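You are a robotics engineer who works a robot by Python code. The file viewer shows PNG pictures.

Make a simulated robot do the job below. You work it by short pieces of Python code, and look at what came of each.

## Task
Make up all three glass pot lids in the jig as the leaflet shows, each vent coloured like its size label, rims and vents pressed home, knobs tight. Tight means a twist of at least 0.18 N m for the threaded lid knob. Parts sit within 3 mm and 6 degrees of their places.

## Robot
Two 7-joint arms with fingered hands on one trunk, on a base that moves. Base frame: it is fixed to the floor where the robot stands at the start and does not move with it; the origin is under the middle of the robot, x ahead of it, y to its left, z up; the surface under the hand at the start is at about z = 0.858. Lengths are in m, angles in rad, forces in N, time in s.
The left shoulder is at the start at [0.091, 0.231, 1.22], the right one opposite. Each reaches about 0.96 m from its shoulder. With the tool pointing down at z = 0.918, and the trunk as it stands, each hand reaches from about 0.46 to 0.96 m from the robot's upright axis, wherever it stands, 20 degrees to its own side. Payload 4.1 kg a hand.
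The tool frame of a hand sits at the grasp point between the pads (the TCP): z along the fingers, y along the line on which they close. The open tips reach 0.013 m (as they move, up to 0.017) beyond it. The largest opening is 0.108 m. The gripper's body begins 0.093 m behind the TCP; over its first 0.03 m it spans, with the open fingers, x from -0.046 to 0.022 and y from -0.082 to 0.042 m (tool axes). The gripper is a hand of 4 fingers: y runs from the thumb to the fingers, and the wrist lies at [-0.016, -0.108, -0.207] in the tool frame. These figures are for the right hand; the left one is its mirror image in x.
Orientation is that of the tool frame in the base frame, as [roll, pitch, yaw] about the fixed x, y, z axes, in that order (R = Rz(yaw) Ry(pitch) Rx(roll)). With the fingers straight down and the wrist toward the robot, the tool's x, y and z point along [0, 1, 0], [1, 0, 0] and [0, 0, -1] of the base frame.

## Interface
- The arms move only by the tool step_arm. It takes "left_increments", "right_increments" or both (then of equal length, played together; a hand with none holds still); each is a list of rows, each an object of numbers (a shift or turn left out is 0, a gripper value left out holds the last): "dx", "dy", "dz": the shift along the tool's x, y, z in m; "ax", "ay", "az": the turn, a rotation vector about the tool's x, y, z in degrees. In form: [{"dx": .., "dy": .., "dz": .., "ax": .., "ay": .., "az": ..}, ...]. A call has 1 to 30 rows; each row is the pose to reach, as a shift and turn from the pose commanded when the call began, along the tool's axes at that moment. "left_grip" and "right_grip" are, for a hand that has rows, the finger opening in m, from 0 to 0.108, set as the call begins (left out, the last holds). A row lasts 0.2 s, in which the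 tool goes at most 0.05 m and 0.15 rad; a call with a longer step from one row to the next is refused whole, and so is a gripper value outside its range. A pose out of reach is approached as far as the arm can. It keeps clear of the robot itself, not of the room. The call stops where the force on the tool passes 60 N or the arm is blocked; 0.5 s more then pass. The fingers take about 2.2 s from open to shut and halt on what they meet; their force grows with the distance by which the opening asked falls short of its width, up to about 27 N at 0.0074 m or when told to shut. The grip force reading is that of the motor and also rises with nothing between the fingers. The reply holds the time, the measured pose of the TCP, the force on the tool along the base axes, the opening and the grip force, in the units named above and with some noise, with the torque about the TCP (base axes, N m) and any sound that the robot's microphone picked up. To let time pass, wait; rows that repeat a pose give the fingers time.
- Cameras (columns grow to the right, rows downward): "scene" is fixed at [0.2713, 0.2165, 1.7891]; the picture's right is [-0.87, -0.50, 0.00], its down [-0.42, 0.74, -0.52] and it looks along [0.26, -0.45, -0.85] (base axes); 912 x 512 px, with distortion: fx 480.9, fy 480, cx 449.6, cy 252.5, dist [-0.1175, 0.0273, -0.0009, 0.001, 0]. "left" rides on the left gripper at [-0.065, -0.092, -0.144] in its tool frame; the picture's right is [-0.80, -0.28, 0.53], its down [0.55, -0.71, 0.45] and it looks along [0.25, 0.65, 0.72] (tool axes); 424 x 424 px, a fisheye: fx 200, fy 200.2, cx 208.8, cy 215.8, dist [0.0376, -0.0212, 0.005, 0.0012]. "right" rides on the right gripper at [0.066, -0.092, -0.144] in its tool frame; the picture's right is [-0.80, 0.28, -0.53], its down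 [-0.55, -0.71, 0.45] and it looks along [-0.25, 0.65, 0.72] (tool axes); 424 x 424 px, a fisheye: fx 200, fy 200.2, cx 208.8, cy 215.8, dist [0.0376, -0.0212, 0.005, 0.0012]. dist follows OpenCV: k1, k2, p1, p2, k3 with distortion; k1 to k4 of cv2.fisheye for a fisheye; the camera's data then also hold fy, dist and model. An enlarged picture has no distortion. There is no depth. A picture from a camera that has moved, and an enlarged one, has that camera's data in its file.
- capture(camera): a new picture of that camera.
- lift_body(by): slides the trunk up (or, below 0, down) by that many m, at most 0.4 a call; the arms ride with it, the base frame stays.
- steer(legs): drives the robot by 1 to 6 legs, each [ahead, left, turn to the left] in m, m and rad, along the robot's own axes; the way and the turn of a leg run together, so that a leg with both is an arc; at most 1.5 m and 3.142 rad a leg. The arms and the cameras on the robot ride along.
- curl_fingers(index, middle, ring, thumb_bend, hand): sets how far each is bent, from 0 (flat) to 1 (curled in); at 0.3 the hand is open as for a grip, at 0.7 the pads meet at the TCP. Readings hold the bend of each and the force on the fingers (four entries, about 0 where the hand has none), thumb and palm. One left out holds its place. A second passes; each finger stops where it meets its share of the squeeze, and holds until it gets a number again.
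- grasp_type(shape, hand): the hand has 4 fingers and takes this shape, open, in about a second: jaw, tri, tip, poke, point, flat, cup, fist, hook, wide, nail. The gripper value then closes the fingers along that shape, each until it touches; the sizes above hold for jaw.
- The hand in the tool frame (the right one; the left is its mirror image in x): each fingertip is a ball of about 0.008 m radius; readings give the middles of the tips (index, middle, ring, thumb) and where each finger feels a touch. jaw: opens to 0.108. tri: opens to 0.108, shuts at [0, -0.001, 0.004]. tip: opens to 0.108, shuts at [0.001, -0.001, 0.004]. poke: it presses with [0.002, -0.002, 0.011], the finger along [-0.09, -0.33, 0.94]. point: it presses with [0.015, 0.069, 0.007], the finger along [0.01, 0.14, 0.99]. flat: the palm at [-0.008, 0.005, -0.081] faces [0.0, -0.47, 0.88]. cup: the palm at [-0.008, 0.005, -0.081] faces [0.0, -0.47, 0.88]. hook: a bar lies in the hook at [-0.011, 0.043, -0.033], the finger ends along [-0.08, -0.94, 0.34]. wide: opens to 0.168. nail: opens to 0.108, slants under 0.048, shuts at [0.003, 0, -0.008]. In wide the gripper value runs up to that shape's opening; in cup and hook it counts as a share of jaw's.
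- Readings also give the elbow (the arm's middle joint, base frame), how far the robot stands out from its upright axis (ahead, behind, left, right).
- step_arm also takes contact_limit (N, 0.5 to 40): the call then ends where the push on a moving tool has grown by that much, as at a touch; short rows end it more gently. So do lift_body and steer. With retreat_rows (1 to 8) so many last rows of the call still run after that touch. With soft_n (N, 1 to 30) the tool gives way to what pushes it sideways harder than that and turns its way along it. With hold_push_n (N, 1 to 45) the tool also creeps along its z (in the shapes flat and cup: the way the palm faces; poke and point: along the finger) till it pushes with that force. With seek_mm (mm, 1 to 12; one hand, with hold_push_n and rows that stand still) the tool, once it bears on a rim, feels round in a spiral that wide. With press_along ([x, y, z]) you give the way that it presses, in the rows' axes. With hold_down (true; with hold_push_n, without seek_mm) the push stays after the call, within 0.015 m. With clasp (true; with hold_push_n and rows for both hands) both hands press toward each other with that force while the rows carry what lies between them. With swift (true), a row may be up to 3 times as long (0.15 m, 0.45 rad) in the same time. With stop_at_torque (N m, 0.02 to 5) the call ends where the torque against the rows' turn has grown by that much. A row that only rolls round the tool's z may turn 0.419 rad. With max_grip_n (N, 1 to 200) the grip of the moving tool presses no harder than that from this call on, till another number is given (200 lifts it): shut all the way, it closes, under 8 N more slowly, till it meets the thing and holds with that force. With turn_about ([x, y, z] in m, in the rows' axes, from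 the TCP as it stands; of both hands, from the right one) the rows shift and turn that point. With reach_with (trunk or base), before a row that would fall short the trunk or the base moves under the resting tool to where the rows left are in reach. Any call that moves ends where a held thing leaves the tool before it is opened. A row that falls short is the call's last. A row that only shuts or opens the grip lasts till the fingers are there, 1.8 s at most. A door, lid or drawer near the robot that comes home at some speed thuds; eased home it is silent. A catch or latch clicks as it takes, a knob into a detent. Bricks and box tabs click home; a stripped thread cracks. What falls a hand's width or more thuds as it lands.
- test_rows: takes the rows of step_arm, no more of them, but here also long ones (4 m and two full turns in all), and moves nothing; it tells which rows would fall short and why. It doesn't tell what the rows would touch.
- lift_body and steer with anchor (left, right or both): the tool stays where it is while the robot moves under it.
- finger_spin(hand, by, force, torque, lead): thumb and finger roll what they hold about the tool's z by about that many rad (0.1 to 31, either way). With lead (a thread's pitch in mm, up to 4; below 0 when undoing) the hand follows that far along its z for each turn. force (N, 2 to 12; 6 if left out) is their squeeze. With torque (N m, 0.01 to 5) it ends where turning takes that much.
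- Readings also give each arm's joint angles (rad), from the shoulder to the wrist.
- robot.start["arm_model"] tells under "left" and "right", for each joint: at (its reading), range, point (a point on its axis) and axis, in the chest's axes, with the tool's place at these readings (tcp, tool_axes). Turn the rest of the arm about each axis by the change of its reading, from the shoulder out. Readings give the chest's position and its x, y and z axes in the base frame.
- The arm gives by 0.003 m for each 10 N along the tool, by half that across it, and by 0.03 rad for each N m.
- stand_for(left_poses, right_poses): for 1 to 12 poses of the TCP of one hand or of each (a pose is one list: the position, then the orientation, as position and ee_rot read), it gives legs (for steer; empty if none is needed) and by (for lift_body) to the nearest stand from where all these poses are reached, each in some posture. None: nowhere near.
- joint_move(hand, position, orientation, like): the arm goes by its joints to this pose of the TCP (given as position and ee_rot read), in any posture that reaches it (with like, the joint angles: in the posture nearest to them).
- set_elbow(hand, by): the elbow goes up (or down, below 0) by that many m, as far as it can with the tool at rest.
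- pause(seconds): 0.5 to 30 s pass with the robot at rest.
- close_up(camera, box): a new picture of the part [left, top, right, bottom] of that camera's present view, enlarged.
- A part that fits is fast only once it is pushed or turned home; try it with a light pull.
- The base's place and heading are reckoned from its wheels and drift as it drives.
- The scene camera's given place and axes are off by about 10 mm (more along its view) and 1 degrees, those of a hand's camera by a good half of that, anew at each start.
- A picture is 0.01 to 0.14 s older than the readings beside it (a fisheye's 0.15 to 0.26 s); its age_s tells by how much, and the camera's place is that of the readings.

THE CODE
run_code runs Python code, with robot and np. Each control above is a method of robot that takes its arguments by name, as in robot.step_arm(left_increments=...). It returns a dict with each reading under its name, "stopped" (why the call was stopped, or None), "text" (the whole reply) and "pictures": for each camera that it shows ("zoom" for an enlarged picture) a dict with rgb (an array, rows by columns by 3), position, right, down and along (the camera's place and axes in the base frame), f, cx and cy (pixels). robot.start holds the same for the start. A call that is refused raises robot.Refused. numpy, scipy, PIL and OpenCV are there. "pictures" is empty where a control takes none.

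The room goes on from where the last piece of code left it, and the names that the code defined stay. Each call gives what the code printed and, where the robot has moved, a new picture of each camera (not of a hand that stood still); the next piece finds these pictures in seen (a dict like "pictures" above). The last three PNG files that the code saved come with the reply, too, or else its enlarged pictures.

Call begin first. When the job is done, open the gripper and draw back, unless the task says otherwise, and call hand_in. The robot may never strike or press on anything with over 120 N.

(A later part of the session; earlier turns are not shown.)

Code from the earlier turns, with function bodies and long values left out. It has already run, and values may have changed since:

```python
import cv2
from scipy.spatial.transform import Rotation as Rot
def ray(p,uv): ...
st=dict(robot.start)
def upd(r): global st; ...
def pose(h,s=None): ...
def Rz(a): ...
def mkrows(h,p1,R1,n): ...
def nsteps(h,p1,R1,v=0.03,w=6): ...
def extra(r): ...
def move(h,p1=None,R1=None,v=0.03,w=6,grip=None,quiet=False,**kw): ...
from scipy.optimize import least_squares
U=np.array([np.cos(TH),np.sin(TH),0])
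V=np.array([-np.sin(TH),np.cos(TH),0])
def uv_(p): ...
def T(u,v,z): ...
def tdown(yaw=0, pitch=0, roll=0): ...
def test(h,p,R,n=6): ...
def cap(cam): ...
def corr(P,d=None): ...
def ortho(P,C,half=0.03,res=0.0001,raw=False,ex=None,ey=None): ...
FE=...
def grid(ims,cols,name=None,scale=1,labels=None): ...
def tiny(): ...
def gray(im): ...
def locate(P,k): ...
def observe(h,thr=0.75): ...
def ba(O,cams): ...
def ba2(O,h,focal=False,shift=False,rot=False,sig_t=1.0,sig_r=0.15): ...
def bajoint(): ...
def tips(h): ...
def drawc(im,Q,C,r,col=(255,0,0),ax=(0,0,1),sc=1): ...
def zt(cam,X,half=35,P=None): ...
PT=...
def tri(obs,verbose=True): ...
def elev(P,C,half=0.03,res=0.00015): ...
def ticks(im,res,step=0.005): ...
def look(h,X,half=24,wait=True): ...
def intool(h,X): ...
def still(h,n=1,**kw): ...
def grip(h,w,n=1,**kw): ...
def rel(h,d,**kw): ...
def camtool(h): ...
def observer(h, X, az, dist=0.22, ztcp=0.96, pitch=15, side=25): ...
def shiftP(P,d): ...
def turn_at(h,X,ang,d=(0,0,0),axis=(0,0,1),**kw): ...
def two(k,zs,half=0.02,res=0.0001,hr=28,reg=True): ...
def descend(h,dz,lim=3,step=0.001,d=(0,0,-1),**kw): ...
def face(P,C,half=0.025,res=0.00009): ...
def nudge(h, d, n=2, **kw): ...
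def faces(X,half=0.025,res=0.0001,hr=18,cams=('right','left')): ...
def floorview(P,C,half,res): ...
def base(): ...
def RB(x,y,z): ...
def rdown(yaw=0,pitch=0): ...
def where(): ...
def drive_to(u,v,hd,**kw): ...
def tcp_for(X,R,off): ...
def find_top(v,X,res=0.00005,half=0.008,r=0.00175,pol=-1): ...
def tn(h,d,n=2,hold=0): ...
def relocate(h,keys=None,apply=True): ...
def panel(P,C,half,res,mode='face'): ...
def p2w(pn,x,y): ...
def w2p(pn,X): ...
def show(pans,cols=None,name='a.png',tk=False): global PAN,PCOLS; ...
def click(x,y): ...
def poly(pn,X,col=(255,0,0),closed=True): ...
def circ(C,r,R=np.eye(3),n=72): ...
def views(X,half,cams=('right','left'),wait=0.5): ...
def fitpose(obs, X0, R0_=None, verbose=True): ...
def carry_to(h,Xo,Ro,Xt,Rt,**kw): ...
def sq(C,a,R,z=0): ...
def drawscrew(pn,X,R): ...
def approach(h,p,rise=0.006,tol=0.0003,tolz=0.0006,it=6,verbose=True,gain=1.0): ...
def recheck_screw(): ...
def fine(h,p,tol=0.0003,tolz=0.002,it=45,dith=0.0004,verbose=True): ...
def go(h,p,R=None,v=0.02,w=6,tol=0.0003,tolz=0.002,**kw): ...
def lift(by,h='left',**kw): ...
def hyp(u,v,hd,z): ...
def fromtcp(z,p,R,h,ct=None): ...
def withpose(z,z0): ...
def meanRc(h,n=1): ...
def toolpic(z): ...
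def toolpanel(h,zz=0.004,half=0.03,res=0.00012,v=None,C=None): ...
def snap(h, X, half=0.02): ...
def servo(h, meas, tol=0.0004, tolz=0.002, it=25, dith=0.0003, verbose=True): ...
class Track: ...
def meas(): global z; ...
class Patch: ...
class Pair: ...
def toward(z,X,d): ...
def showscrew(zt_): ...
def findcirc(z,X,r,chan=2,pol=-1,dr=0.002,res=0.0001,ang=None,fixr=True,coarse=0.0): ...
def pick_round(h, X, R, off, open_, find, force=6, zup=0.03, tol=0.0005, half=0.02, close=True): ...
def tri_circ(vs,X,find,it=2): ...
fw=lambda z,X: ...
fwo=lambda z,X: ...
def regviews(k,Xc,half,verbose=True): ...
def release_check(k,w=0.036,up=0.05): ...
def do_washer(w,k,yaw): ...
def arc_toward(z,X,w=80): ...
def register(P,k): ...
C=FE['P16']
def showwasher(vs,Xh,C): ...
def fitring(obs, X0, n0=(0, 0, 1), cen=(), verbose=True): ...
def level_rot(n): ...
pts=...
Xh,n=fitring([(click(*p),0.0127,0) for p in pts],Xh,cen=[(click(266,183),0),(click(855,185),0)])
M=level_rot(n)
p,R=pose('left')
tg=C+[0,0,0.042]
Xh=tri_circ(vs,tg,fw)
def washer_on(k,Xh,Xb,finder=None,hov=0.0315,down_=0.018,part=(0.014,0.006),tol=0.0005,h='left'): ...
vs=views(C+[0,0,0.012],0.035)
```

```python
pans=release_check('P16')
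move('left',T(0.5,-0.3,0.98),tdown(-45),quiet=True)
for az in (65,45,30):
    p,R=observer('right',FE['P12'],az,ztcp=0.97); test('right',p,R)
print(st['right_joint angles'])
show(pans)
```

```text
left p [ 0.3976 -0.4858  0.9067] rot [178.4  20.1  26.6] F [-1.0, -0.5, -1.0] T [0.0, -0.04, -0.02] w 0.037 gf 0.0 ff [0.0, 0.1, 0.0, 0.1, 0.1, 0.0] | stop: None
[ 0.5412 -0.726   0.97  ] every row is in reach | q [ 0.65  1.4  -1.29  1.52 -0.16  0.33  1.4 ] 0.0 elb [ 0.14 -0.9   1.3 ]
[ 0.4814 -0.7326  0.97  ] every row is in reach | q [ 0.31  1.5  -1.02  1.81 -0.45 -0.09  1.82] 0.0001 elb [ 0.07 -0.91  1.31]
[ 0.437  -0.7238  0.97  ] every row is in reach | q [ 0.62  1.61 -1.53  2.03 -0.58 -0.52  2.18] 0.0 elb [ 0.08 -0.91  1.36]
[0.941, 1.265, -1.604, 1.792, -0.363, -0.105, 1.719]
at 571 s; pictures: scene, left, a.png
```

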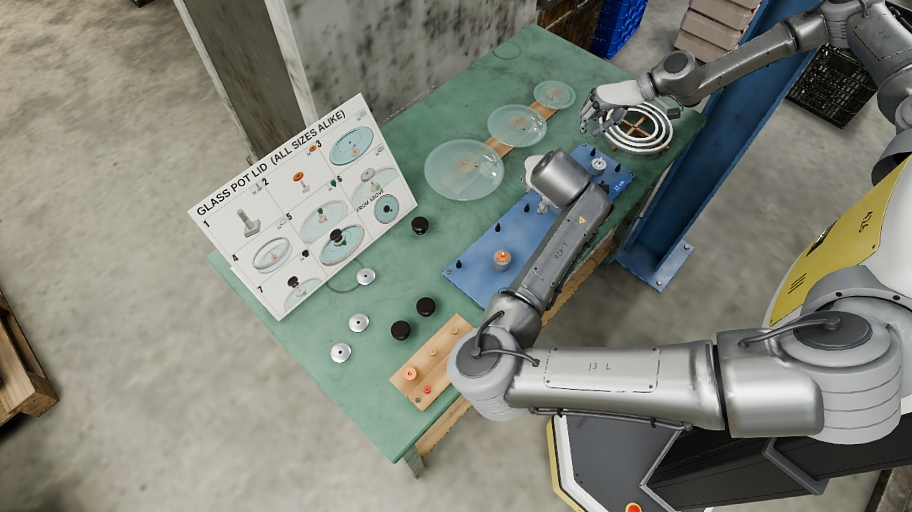

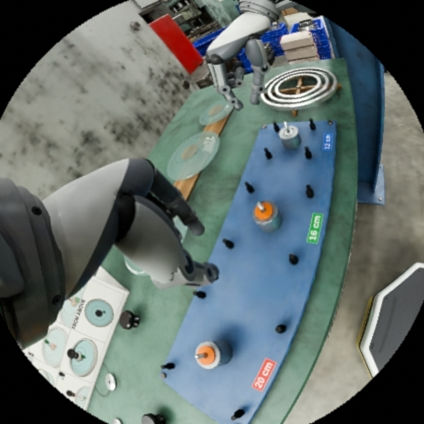

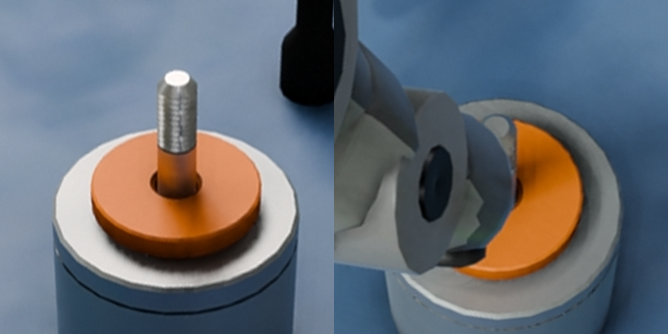

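```python
Xh,pp=do_washer('w3','P12',-55)
show(pp)
```

```text
[0.611, 1.391, -1.236, 1.517, -0.232, 0.344, 1.456] [ 0.1264 -0.8994  1.2956]
from above [-0.  -0.7  0. ] 0.47
servo 4 [[1.8, -0.0, -1.2], [0.6, -0.7, -0.9]] ... [[0.5, -0.8, -0.9], [-0.4, 0.1, 0.8]]
q 0.54
left p [0.4867 0.0289 0.8671] rot [179.8   0.2  32.4] F [-0.1, -0.3, 0.5] T [-0.02, -0.01, -0.01] w 0.0208 gf 6.2 ff [5.4, 0.0, 0.1, 0.0, 5.1, 0.1] | stop: None
[[-0.0009, 0.0166, 0.0047], [0.0096, -0.0029, -0.063], [0.0276, -0.0055, -0.0694], [0.0009, -0.0187, 0.003]]
left p [ 0.3586 -0.6522  0.9311] rot [179.9  -0.3  22.3] F [-0.8, 0.5, 1.0] T [-0.02, 0.0, 0.04] w 0.0205 gf 6.2 ff [5.0, 0.0, 0.1, 0.0, 5.0, 0.0] | stop: None
[(array([-0.11, -0.97,  0.  ]), 0.98), (array([ 1.45, -0.67,  0.  ]), 0.61)]
tri [ 0.4909 -0.558   0.9296] miss mm [0.22, 0.22]
   q [np.float64(0.42), np.float64(0.38)]
[-1.7036  1.6977 43.6887]
at 596 s; pictures: scene, right, left, a.png
```

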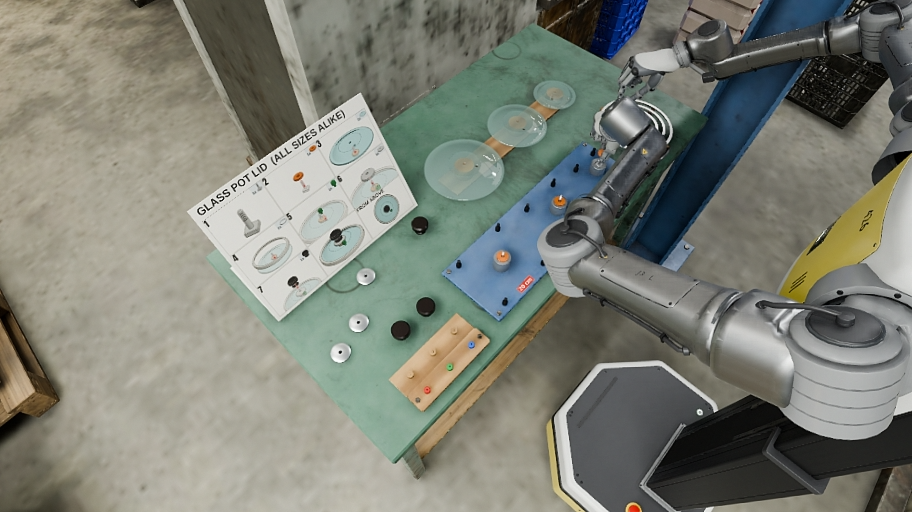

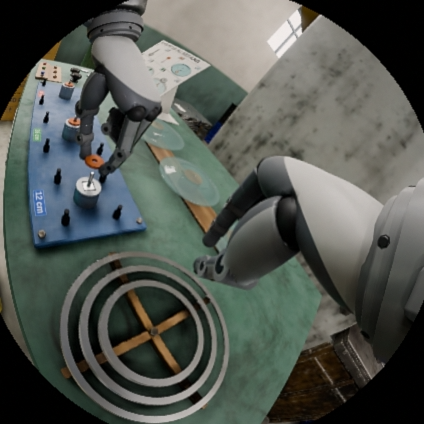

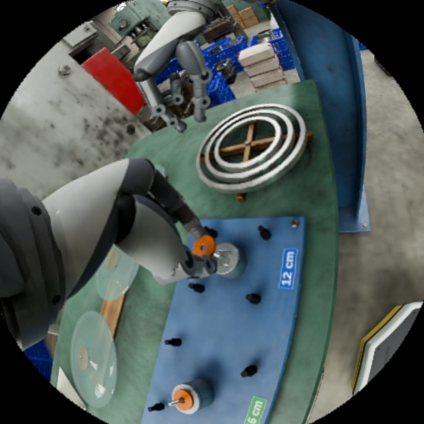

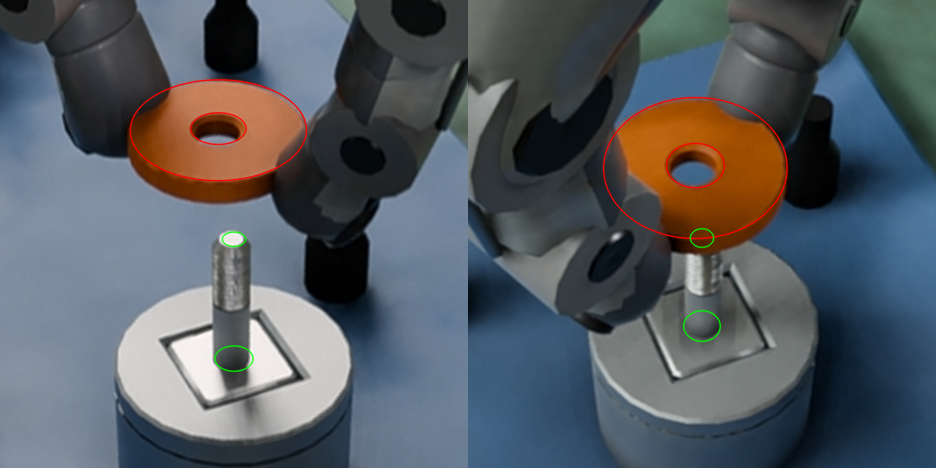

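```python
r=washer_on('P12',Xh,FE['P12']+T(-0.0002,-0.0002,0))
assert not r['stopped']
pans=release_check('P12')
show(pans)
PT['rims']=T(0.492,-0.770,0.88)
RV=[snap('right',PT['rims'],0.11),snap('left',PT['rims'],0.11)]
grid([ticks(ortho(v,PT['rims'],0.12,0.0004),0.0004,0.01) for v in RV],2,'b.png')
```

```text
[(array([ 0.01, -0.93,  0.  ]), 0.99), (array([ 2.59, -0.72,  0.  ]), 0.57)]
tri [ 0.4934 -0.5588  0.9197] miss mm [0.48, 0.48]
   q [np.float64(0.44), np.float64(0.41)]
servo 3 [[-0.9, -1.0, -2.4], [-0.5, -0.4, 0.1]] ... [[-0.5, -0.4, 0.1], [0.4, -0.1, 0.5]]
0.9864713 3.0662915212407744e-05
left p [ 0.3577 -0.6537  0.9019] rot [179.9   0.1  22.2] F [-0.2, 0.0, 0.0] T [-0.01, -0.01, -0.04] w 0.0201 gf 6.1 ff [5.2, 0.0, 0.0, 0.1, 5.2, 0.0] | stop: None
   moved [ -0.4   0.8 -17.3]
left p [ 0.3577 -0.6533  0.9016] rot [179.9   0.1  22.2] F [0.6, 0.4, 0.1] T [-0.01, -0.04, -0.04] w 0.0346 gf 0.0 ff [0.0, 0.0, 0.1, 0.0, 0.0, 0.0] | stop: None
at 609 s; pictures: scene, left, a.png, b.png
```

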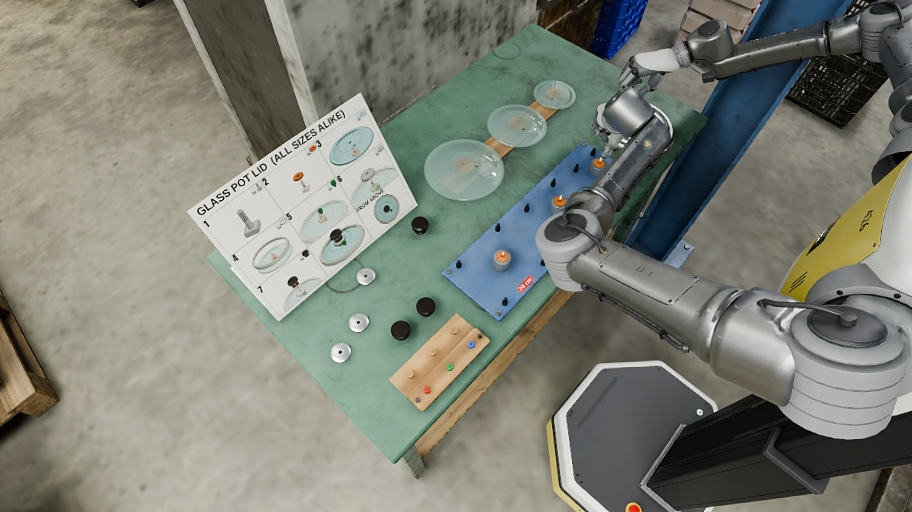

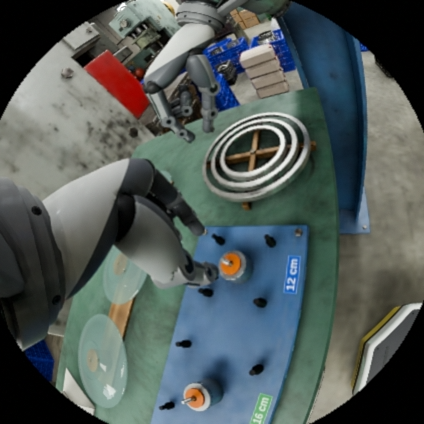

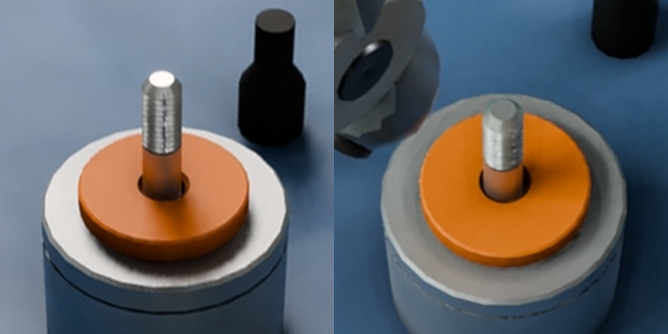

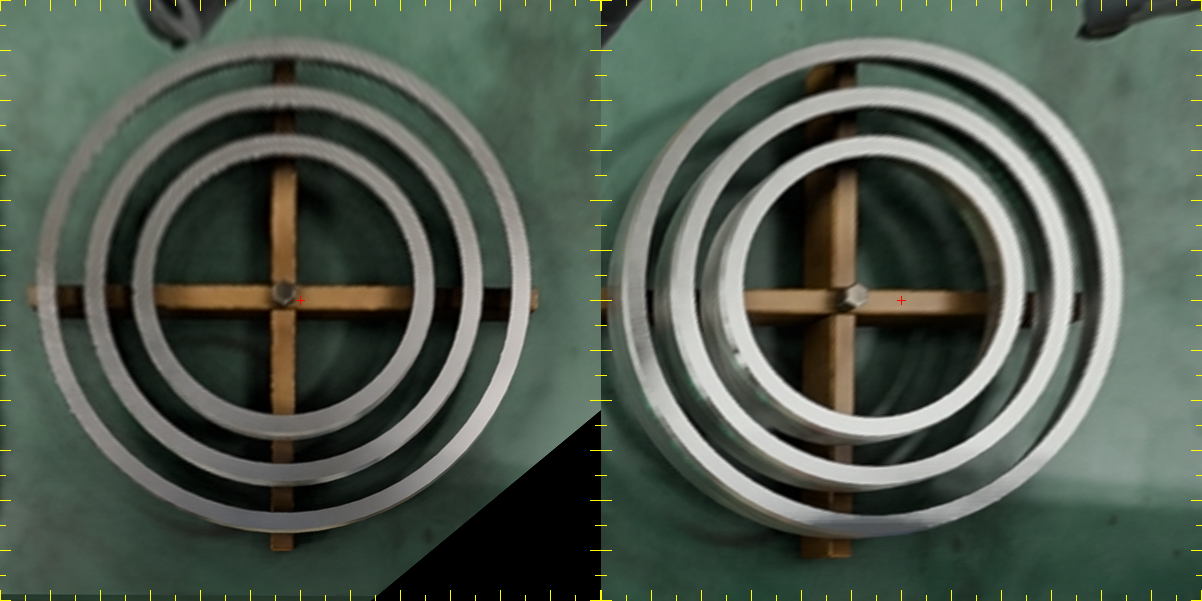

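```python
move('right',T(0.56,-0.72,1.08),tdown(20),quiet=True)
move('left',T(0.55,-0.3,1.0),tdown(-50),quiet=True)
PT['g20']=T(0.731,-0.325,0.89); PT['g16']=T(0.728,-0.53,0.89); PT['g12']=T(0.728,-0.695,0.89)
move('left',T(0.70,-0.24,0.98),tdown(-60),quiet=True); print(st['left_joint angles'])
ga=snap('left',PT['g20'],0.11); gac=snap('left',PT['g20'],0.04)
move('right',T(0.58,-0.50,0.93),tdown(15,35),quiet=True); print(st['right_joint angles'],uv_(corr(cap('right'))['position']))
gb=snap('right',PT['g20'],0.11); gbc=snap('right',PT['g20'],0.04)
show([panel(ga,PT['g20'],0.11,0.00032,'top'),panel(gb,PT['g20'],0.11,0.00032),panel(gac,PT['g20'],0.04,0.000117),panel(gbc,PT['g20'],0.04,0.000117)],2)
```

```text
[1.108, 0.569, -1.084, 1.258, 1.375, -0.88, -0.246]
[1.121, 0.969, -2.053, 1.703, -0.764, -0.965, 2.512] [ 0.4097 -0.4824  0.9956]
at 620 s; pictures: scene, right, left, a.png
```

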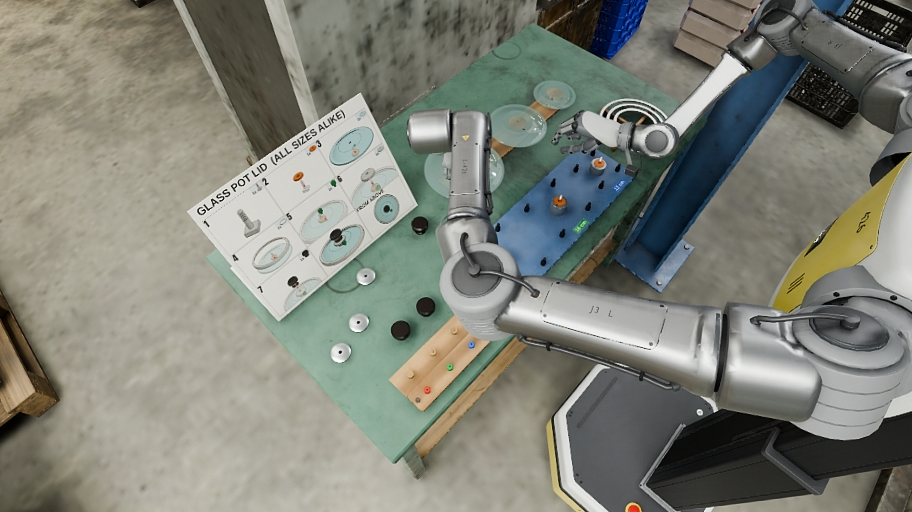

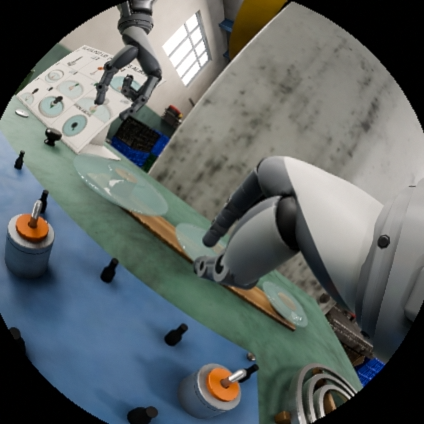

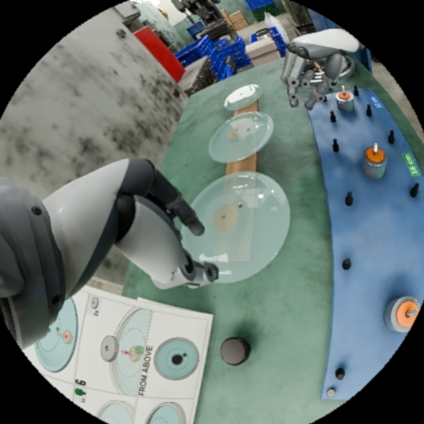

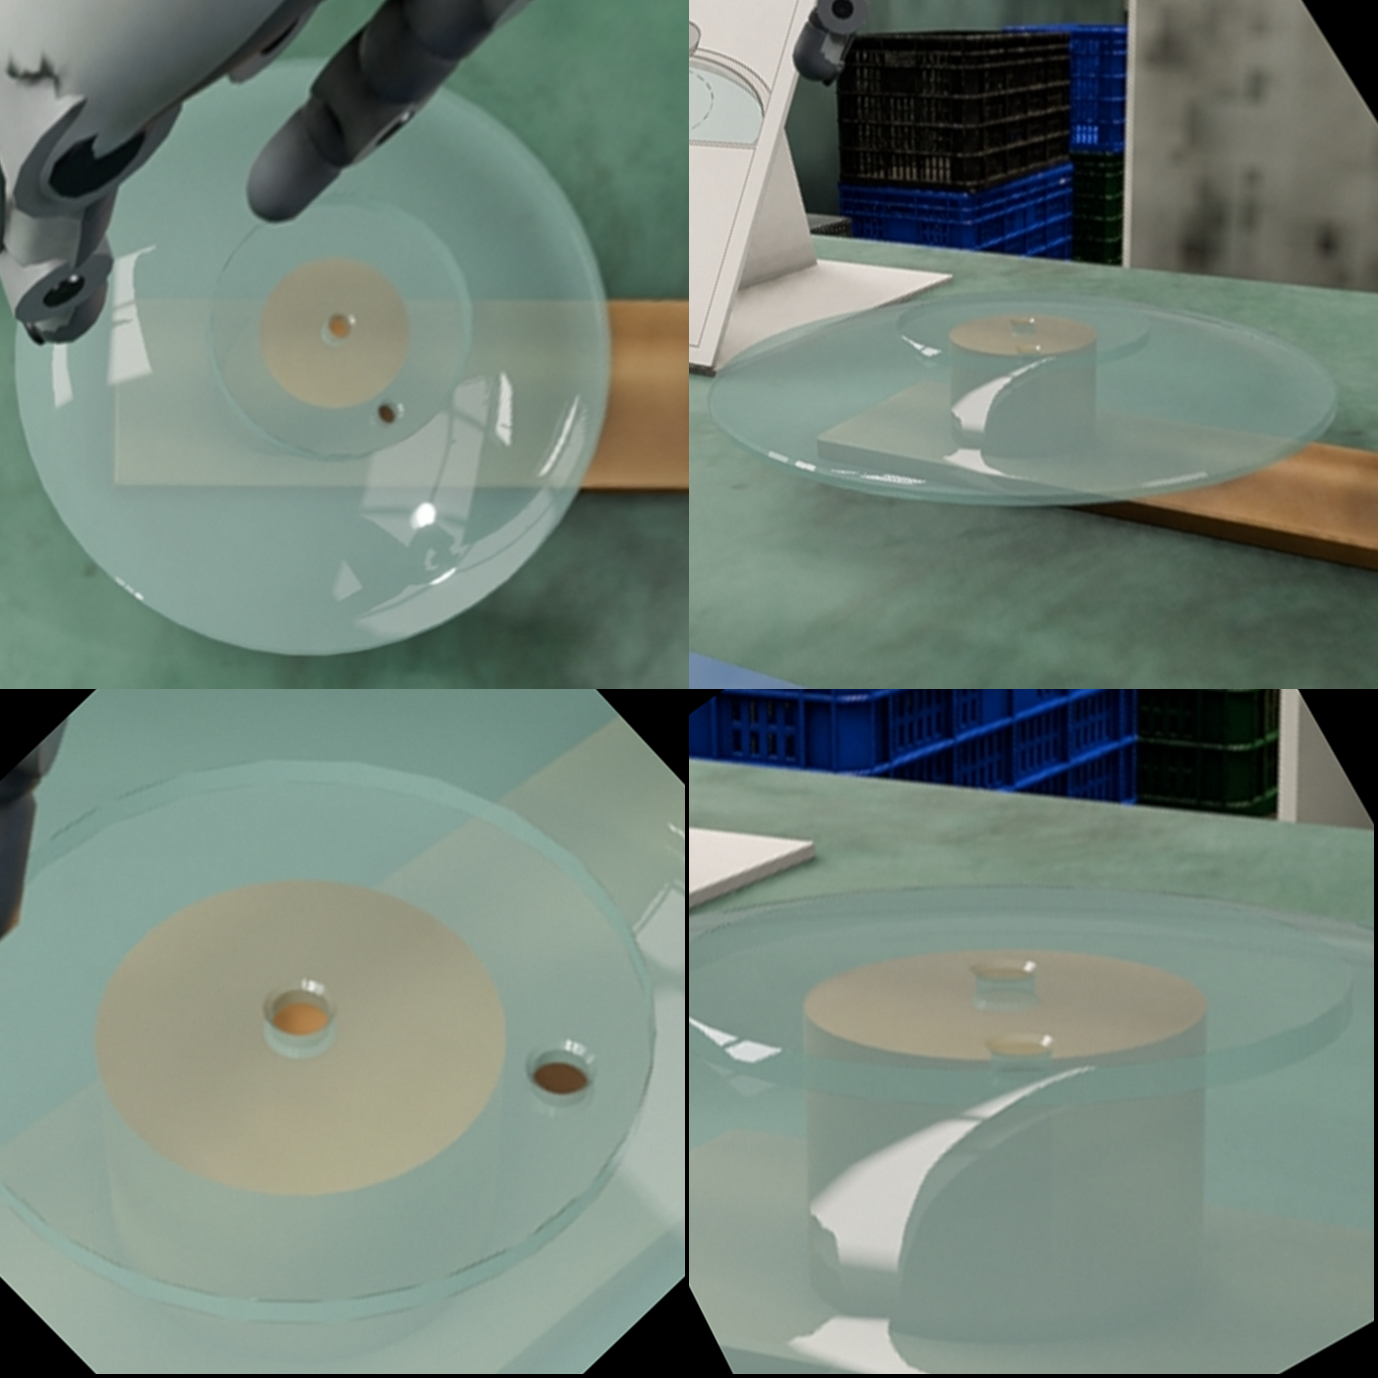

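```python
Hc=tri([click(301,1008),click(1003,971)]); Hv=tri([click(561,1062),click(1019,1045)]); print(np.linalg.norm(Hc-Hv))
pts=[(611,340),(310,654),(16,370),(500,585),(100,562),(709,400),(1337,397),(1020,505),(850,486),(1200,484)]
L=[(corr(click(*p)[0])['position'],ray(corr(click(*p)[0]),click(*p)[1])[0]) for p in pts]
f=lambda x:[np.linalg.norm((c+d*(x[2]-c[2])/d[2]-x[:3])[:2])-x[3] for c,d in L]
s=least_squares(f,np.r_[Hc[:2],0.87,0.098]); print(uv_(s.x[:3]),s.x[3],(s.fun*1000).round(1))
move('right',T(0.56,-0.62,1.03),tdown(20),quiet=True)
move('left',T(0.56,-0.16,1.0),tdown(-55),quiet=True)
pa=snap('left',FE['P20'],0.11); pb=snap('right',FE['P12'],0.07); pc=snap('right',FE['P16'],0.09)
show([panel(pa,np.r_[FE['P20'][:2],0.876],0.1,0.0004,'top'),panel(pc,np.r_[FE['P16'][:2],0.876],0.1,0.0004,'top'),panel(pb,np.r_[FE['P12'][:2],0.876],0.1,0.0004,'top')],tk=False)
```

```text
tri [ 0.733  -0.3204  0.8962] miss mm [0.01, 0.01]
tri [ 0.7065 -0.3357  0.8964] miss mm [0.2, 0.2]
0.030573151846278956
[ 0.7334 -0.3214  0.8777] 0.09941021161461994 [ 1.4 -0.3  0.1 -0.6 -0.8  0.5 -1.   1.4  0.  -0.8]
at 625 s; pictures: scene, right, left, a.png
```

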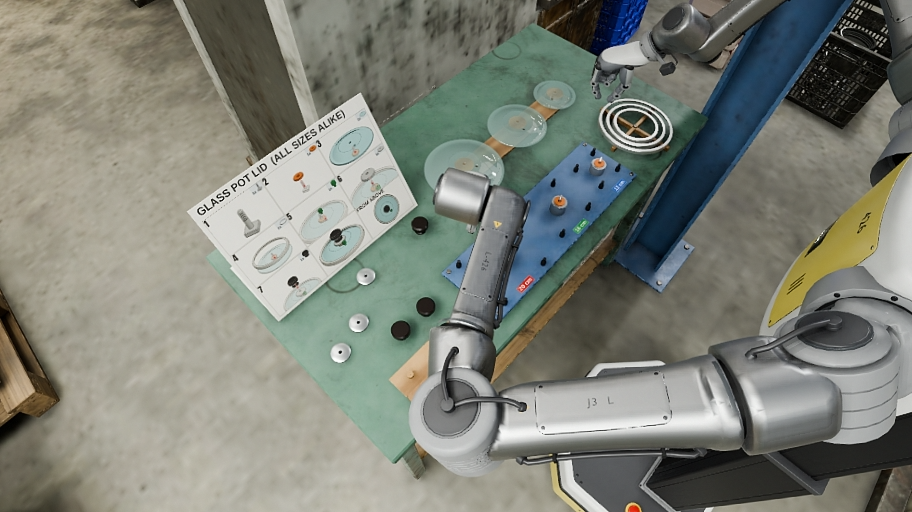

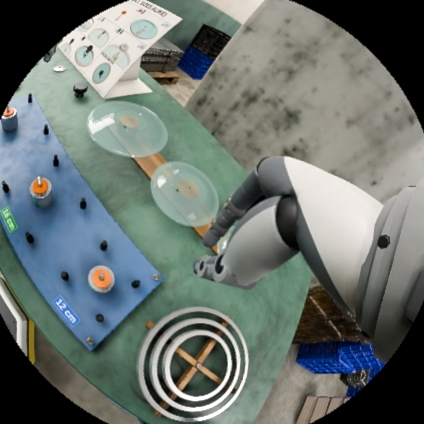

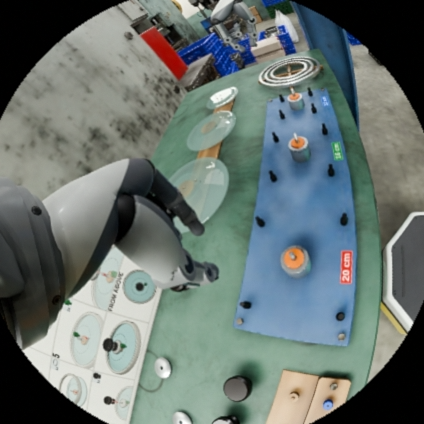

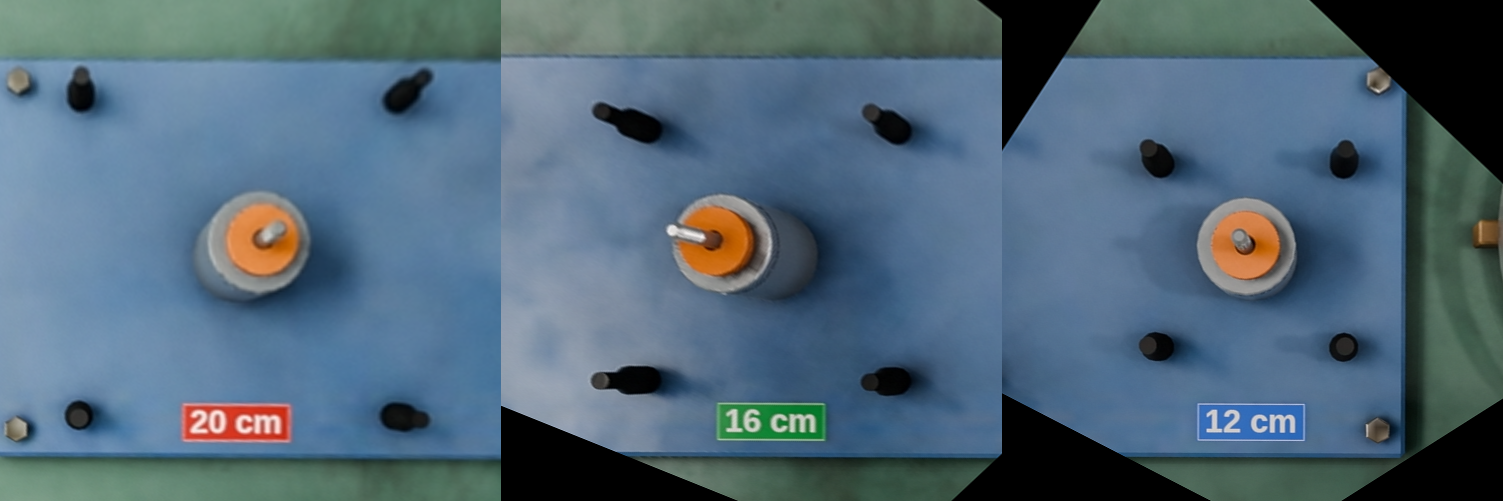

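```python
move('right',T(0.6,-0.5,1.06),tdown(0),quiet=True)
move('left',T(0.6,-0.17,1.02),tdown(-70,35),quiet=True); print(st['right_joint angles'],st['left_joint angles'])
upd(robot.grasp_type(shape='wide',hand='right')); pans=[]
def side(h,o,half=0.12,res=0.0004):
    p,R=pose(h); C=p+R@[0,0,-0.04]; v=look(o,C,70)
    pn=panel(v,C,half,res,'elev')
    for t in tips(h): cv2.drawMarker(pn['im'],tuple(int(round(x)) for x in w2p(pn,t)[0]),(0,255,0),cv2.MARKER_CROSS,7,1)
    print(st[h+'_gripper_width'],st[h+'_fingertips']); pn['im']=pn['im'][150:480]; return pn
for w in (0.168,0.155,0.115):
    still('right',6,grip=w); pans.append(side('right','left'))
upd(robot.curl_fingers(index=0,middle=0,ring=0,thumb_bend=0,hand='right')); upd(robot.pause(seconds=1)); pans.append(side('right','left'))
grid([p['im'] for p in pans],2,'a.png')
```

```text
[1.709, 1.005, -2.162, 2.002, 0.621, -0.782, 1.909] [0.661, 0.874, -0.693, 1.658, 2.004, -0.649, -0.991]
0.1676 [[0.0088, 0.0918, -0.0189], [-0.0099, 0.0908, -0.0195], [-0.0281, 0.0926, -0.0235], [-0.0102, -0.0892, -0.0164]]
0.1549 [[0.0093, 0.0851, -0.0135], [-0.0104, 0.0849, -0.0139], [-0.0285, 0.0847, -0.0161], [-0.0105, -0.085, -0.0135]]
0.1141 [[0.0087, 0.0652, 0.002], [-0.0095, 0.0652, 0.0027], [-0.0285, 0.0657, -0.0027], [-0.0071, -0.0655, -0.0005]]
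0.153 [[0.0114, 0.0889, -0.0111], [-0.0119, 0.1003, -0.0102], [-0.0347, 0.0973, -0.0189], [-0.009, -0.0767, -0.0047]]
at 641 s; pictures: scene, right, left, a.png
```

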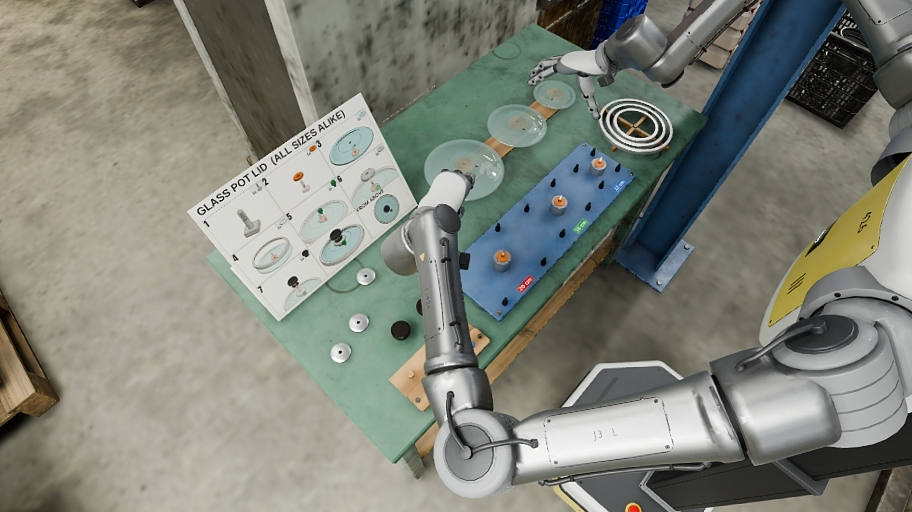

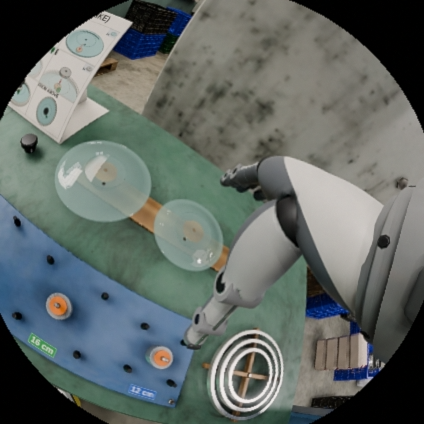

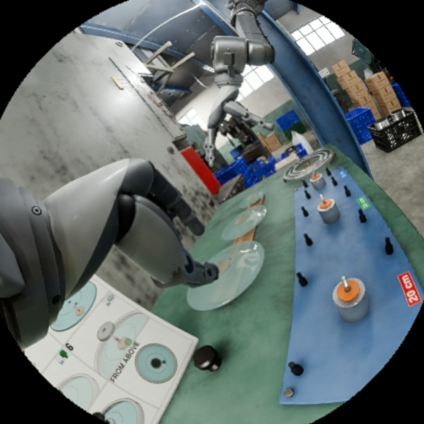

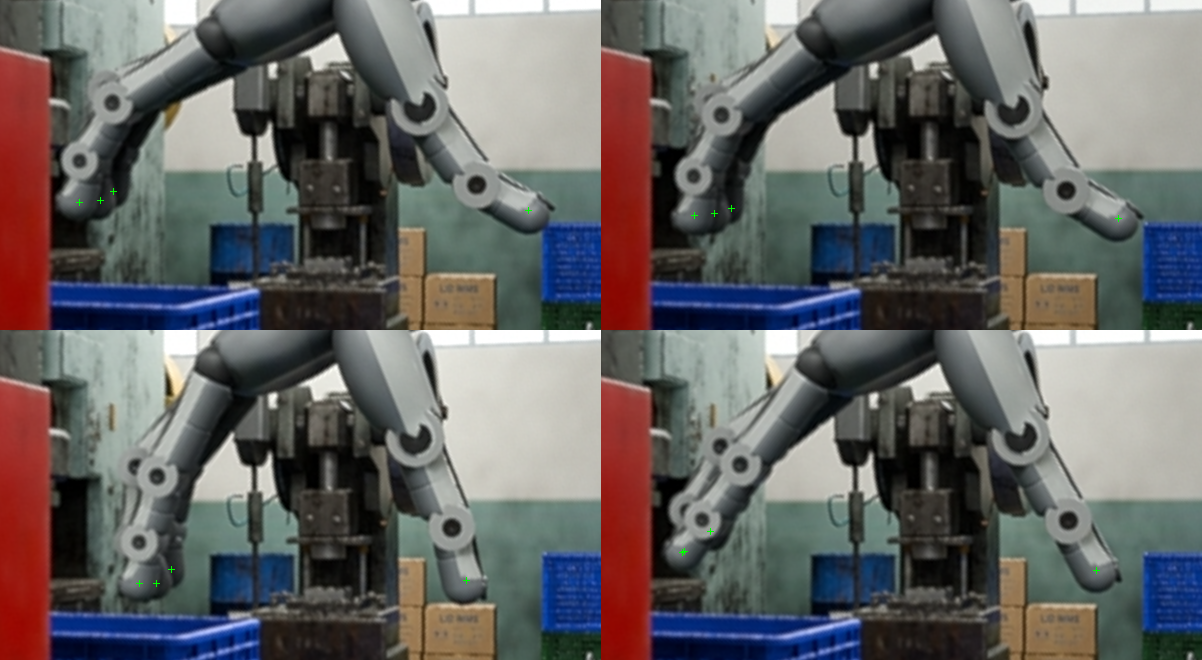

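```python
move('left',T(0.6,-0.12,1.03),tdown(-15,0),quiet=True)
for h in ('left','right'):
    upd(robot.grasp_type(shape='tip',hand=h)); still(h,6,grip=0.07); print(st[h+'_gripper_width'],st[h+'_fingertips'])
def TIPS(h): return np.array(st[h+'_fingertips'])[[0,3]]
def side_pose(h,G,Rg,zt_,gap=0.0,yaw=0,roll=20,tp=None,rt=0.006):
    # pose that puts thumb and index tips at radius Rg+rt+gap about G, at height zt_
    tp=TIPS(h) if tp is None else tp; sg=1 if h=='left' else -1
    R=tdown(yaw,0,-sg*roll)
    d=R@(tp[0]-tp[1]); t=Rz(yaw)@U; a=np.cross(d/np.linalg.norm(d),t); R=Rot.from_rotvec(a).as_matrix()@R
    half=np.linalg.norm(tp[0]-tp[1])/2; out=Rz(yaw)@V*sg
    mid=np.r_[G[:2],zt_]+out*(np.sqrt((Rg+rt)**2-half**2)+gap)
    return mid-R@tp.mean(0),R
G=np.r_[Hc[:2],0]; PT['g20']=Hc.copy()
for h in ('left','right'):
    for GG,zz in ((G,0.8775),(FE['P20'],0.884)):
        p,R=side_pose(h,GG,0.1,zz); test(h,p,R); print('     cam',uv_(p+R@camtool(h)[0]),'wrist',uv_(p+R@[0,-0.108,-0.207]))
tiny()
```

```text
0.0705 [[0.0002, 0.0419, 0.0041], [0.0096, -0.0036, -0.0501], [0.0267, -0.0082, -0.0586], [0.0052, -0.0431, 0.003]]
0.073 [[0.0003, 0.0432, 0.0048], [-0.0103, -0.0038, -0.051], [-0.0266, -0.0079, -0.0599], [-0.0052, -0.0426, 0.0038]]
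[ 0.7337 -0.2246  0.8818] every row is in reach | q [ 0.85  0.36 -0.92  1.05  0.56 -0.76  1.06] 0.0 elb [0.32 0.   1.12]
     cam [ 0.6293 -0.2461  1.0459] wrist [ 0.6232 -0.1603  1.0771]
[ 0.4958 -0.084   0.8883] every row is in reach | q [ 0.22  0.8  -0.73  2.    0.34 -0.96  1.18] 0.0 elb [0.11 0.2  1.08]
     cam [ 0.3914 -0.1055  1.0524] wrist [ 0.3853 -0.0198  1.0836]
[ 0.7328 -0.4164  0.8824] every row is in reach | q [ 1.25  0.56 -1.94  1.08  0.65 -0.28  1.91] 0.0 elb [ 0.37 -0.64  1.26]
     cam [ 0.6405 -0.3988  1.0437] wrist [ 0.6226 -0.4802  1.0781]
[ 0.4949 -0.2759  0.8889] every row is in reach | q [ 1.21  0.57 -1.94  1.85  0.15 -1.    2.44] 0.0 elb [ 0.37 -0.65  1.24]
     cam [ 0.4026 -0.2583  1.0502] wrist [ 0.3847 -0.3397  1.0846]
at 650 s; pictures: scene, right, left, t.png
```

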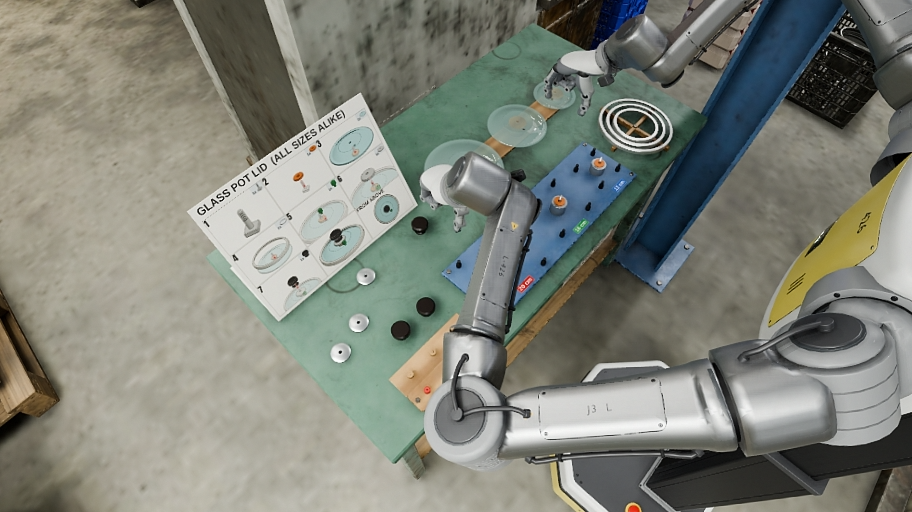

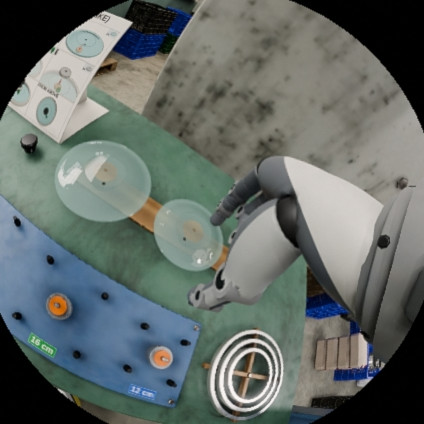

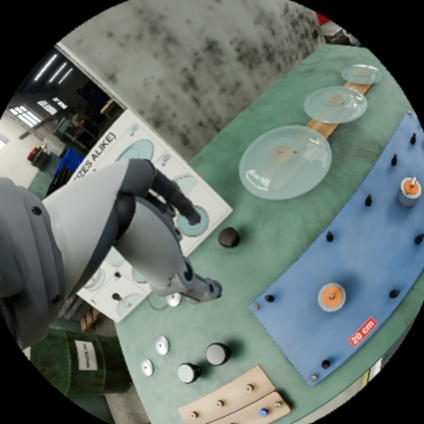

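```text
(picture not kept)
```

```python
upd(robot.set_elbow(hand='right',by=-0.12)); print(st['right_joint angles'],uv_(np.array(st['right_elbow'])))
def both(pl,Rl,pr,Rr,v=0.015,w=4,hold=0,**kw):
    n=max(nsteps('left',pl,Rl,v,w),nsteps('right',pr,Rr,v,w)); assert n+hold<=30,n
    a=mkrows('left',pl,Rl,n); b=mkrows('right',pr,Rr,n)
    r=upd(robot.step_arm(left_increments=a+[a[-1]]*hold,right_increments=b+[b[-1]]*hold,**kw))
    if r['stopped']: print(r['stopped'])
    extra(r); return r
YW=10; RL=15
PL=side_pose('left',G,0.1,0.8775,0.009,YW,RL); PRr=side_pose('right',G,0.1,0.8775,0.009,YW,RL)
up=np.array([0,0,1.])
move('right',PRr[0]+0.08*up,PRr[1],quiet=True); move('left',PL[0]+0.08*up+T(-0.03,0,0),PL[1],quiet=True)
both(PL[0]+0.03*up,PL[1],PRr[0]+0.03*up,PRr[1],contact_limit=5)
print(st['left_joint angles'],st['right_joint angles'])
def glassviews(Gc,Rg,ze,half=0.125,res=0.00036):
    vs=[snap(h,np.r_[Gc[:2],ze],half) for h in ('left','right')]
    pans=[panel(v,np.r_[Gc[:2],ze],half,res,'top') for v in vs]
    for pn in pans:
        poly(pn,circ(np.r_[Gc[:2],ze],Rg))
        for h in ('left','right'):
            for t in tips(h)[[0,3]]: poly(pn,circ(np.r_[t[:2],ze],0.006),(0,255,0))
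    return vs,pans
vs,pans=glassviews(G,0.1,0.8785); show(pans)
```

```text
[1.279, 1.061, -1.553, 2.018, 0.689, -1.086, 1.532] [ 0.3023 -0.7911  1.3513]
[0.812, 0.4, -0.92, 1.265, 0.351, -1.03, 1.33] [1.171, 0.569, -1.557, 1.091, 1.014, -0.478, 1.105]
at 660 s; pictures: scene, right, left, a.png
```

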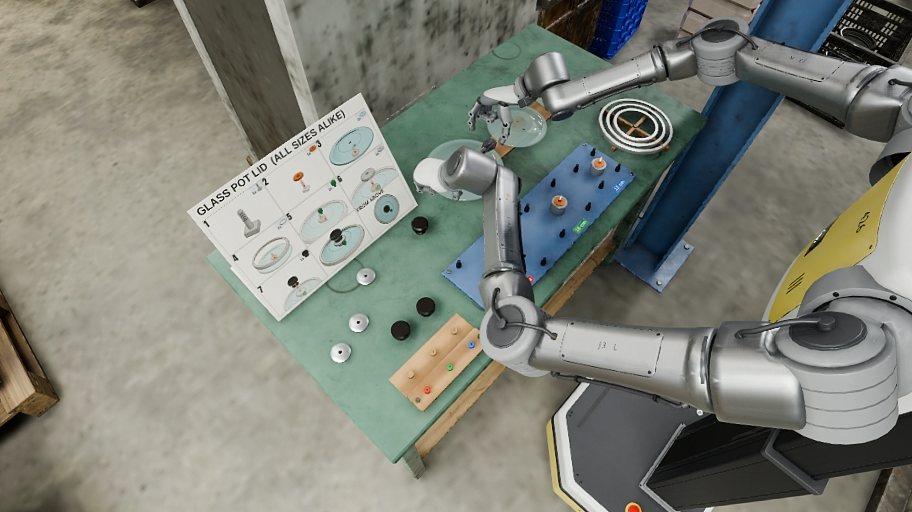

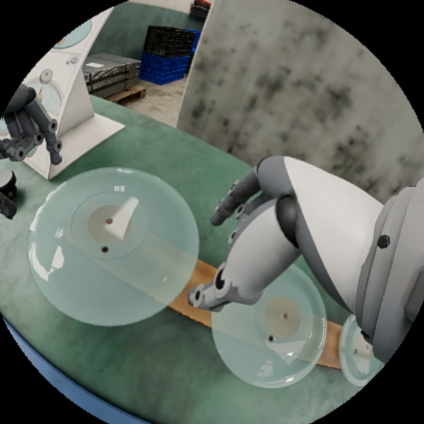

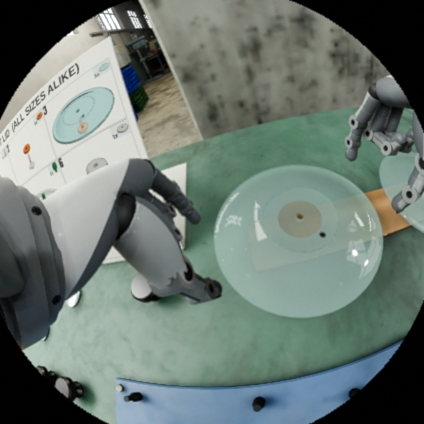

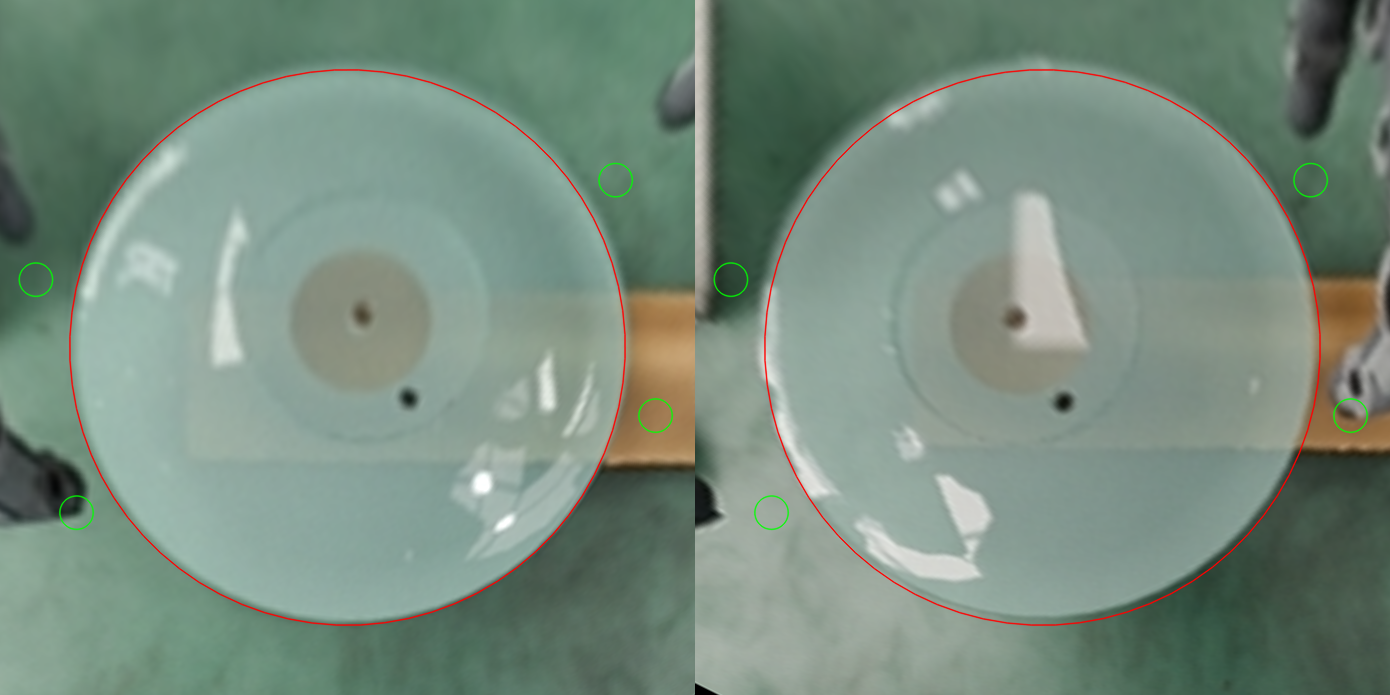

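```python
GL=G+T(0.0003,-0.0008,0); GR=G+T(0.0022,0.0012,0)
PL=side_pose('left',GL,0.1,0.8775,0.007,YW,RL); PRr=side_pose('right',GR,0.1,0.8775,0.007,YW,RL)
both(*PL,*PRr,v=0.006,hold=1,contact_limit=4)
both(*PL,*PRr,hold=2)
for h in ('left','right'): print(h,uv_(tips(h)[[0,3]]),st[h+'_finger forces'])
def tipviews(half=0.03,res=0.00018):
    pans=[]; upd(robot.pause(seconds=0.5))
    for cam in ('left','right'):
        P=cap(cam)
        for h in ('left','right'):
            for t in tips(h)[[0,3]]:
                z=zt(cam,t,max(14,200*half*1.1/np.linalg.norm(t-P['position'])),P); pans.append(panel(z,t,half,res))
    show(pans,4)
tipviews()
```

```text
left [[ 0.7603 -0.2105  0.8775]
 [ 0.6765 -0.2257  0.8775]] [0.1, 0.0, 0.1, 0.1, 0.0, 0.1]
right [[ 0.7953 -0.4138  0.8774]
 [ 0.7106 -0.4284  0.8773]] [0.0, 0.0, 0.0, 0.0, 0.0, 0.1]
at 663 s; pictures: scene, right, left, a.png
```

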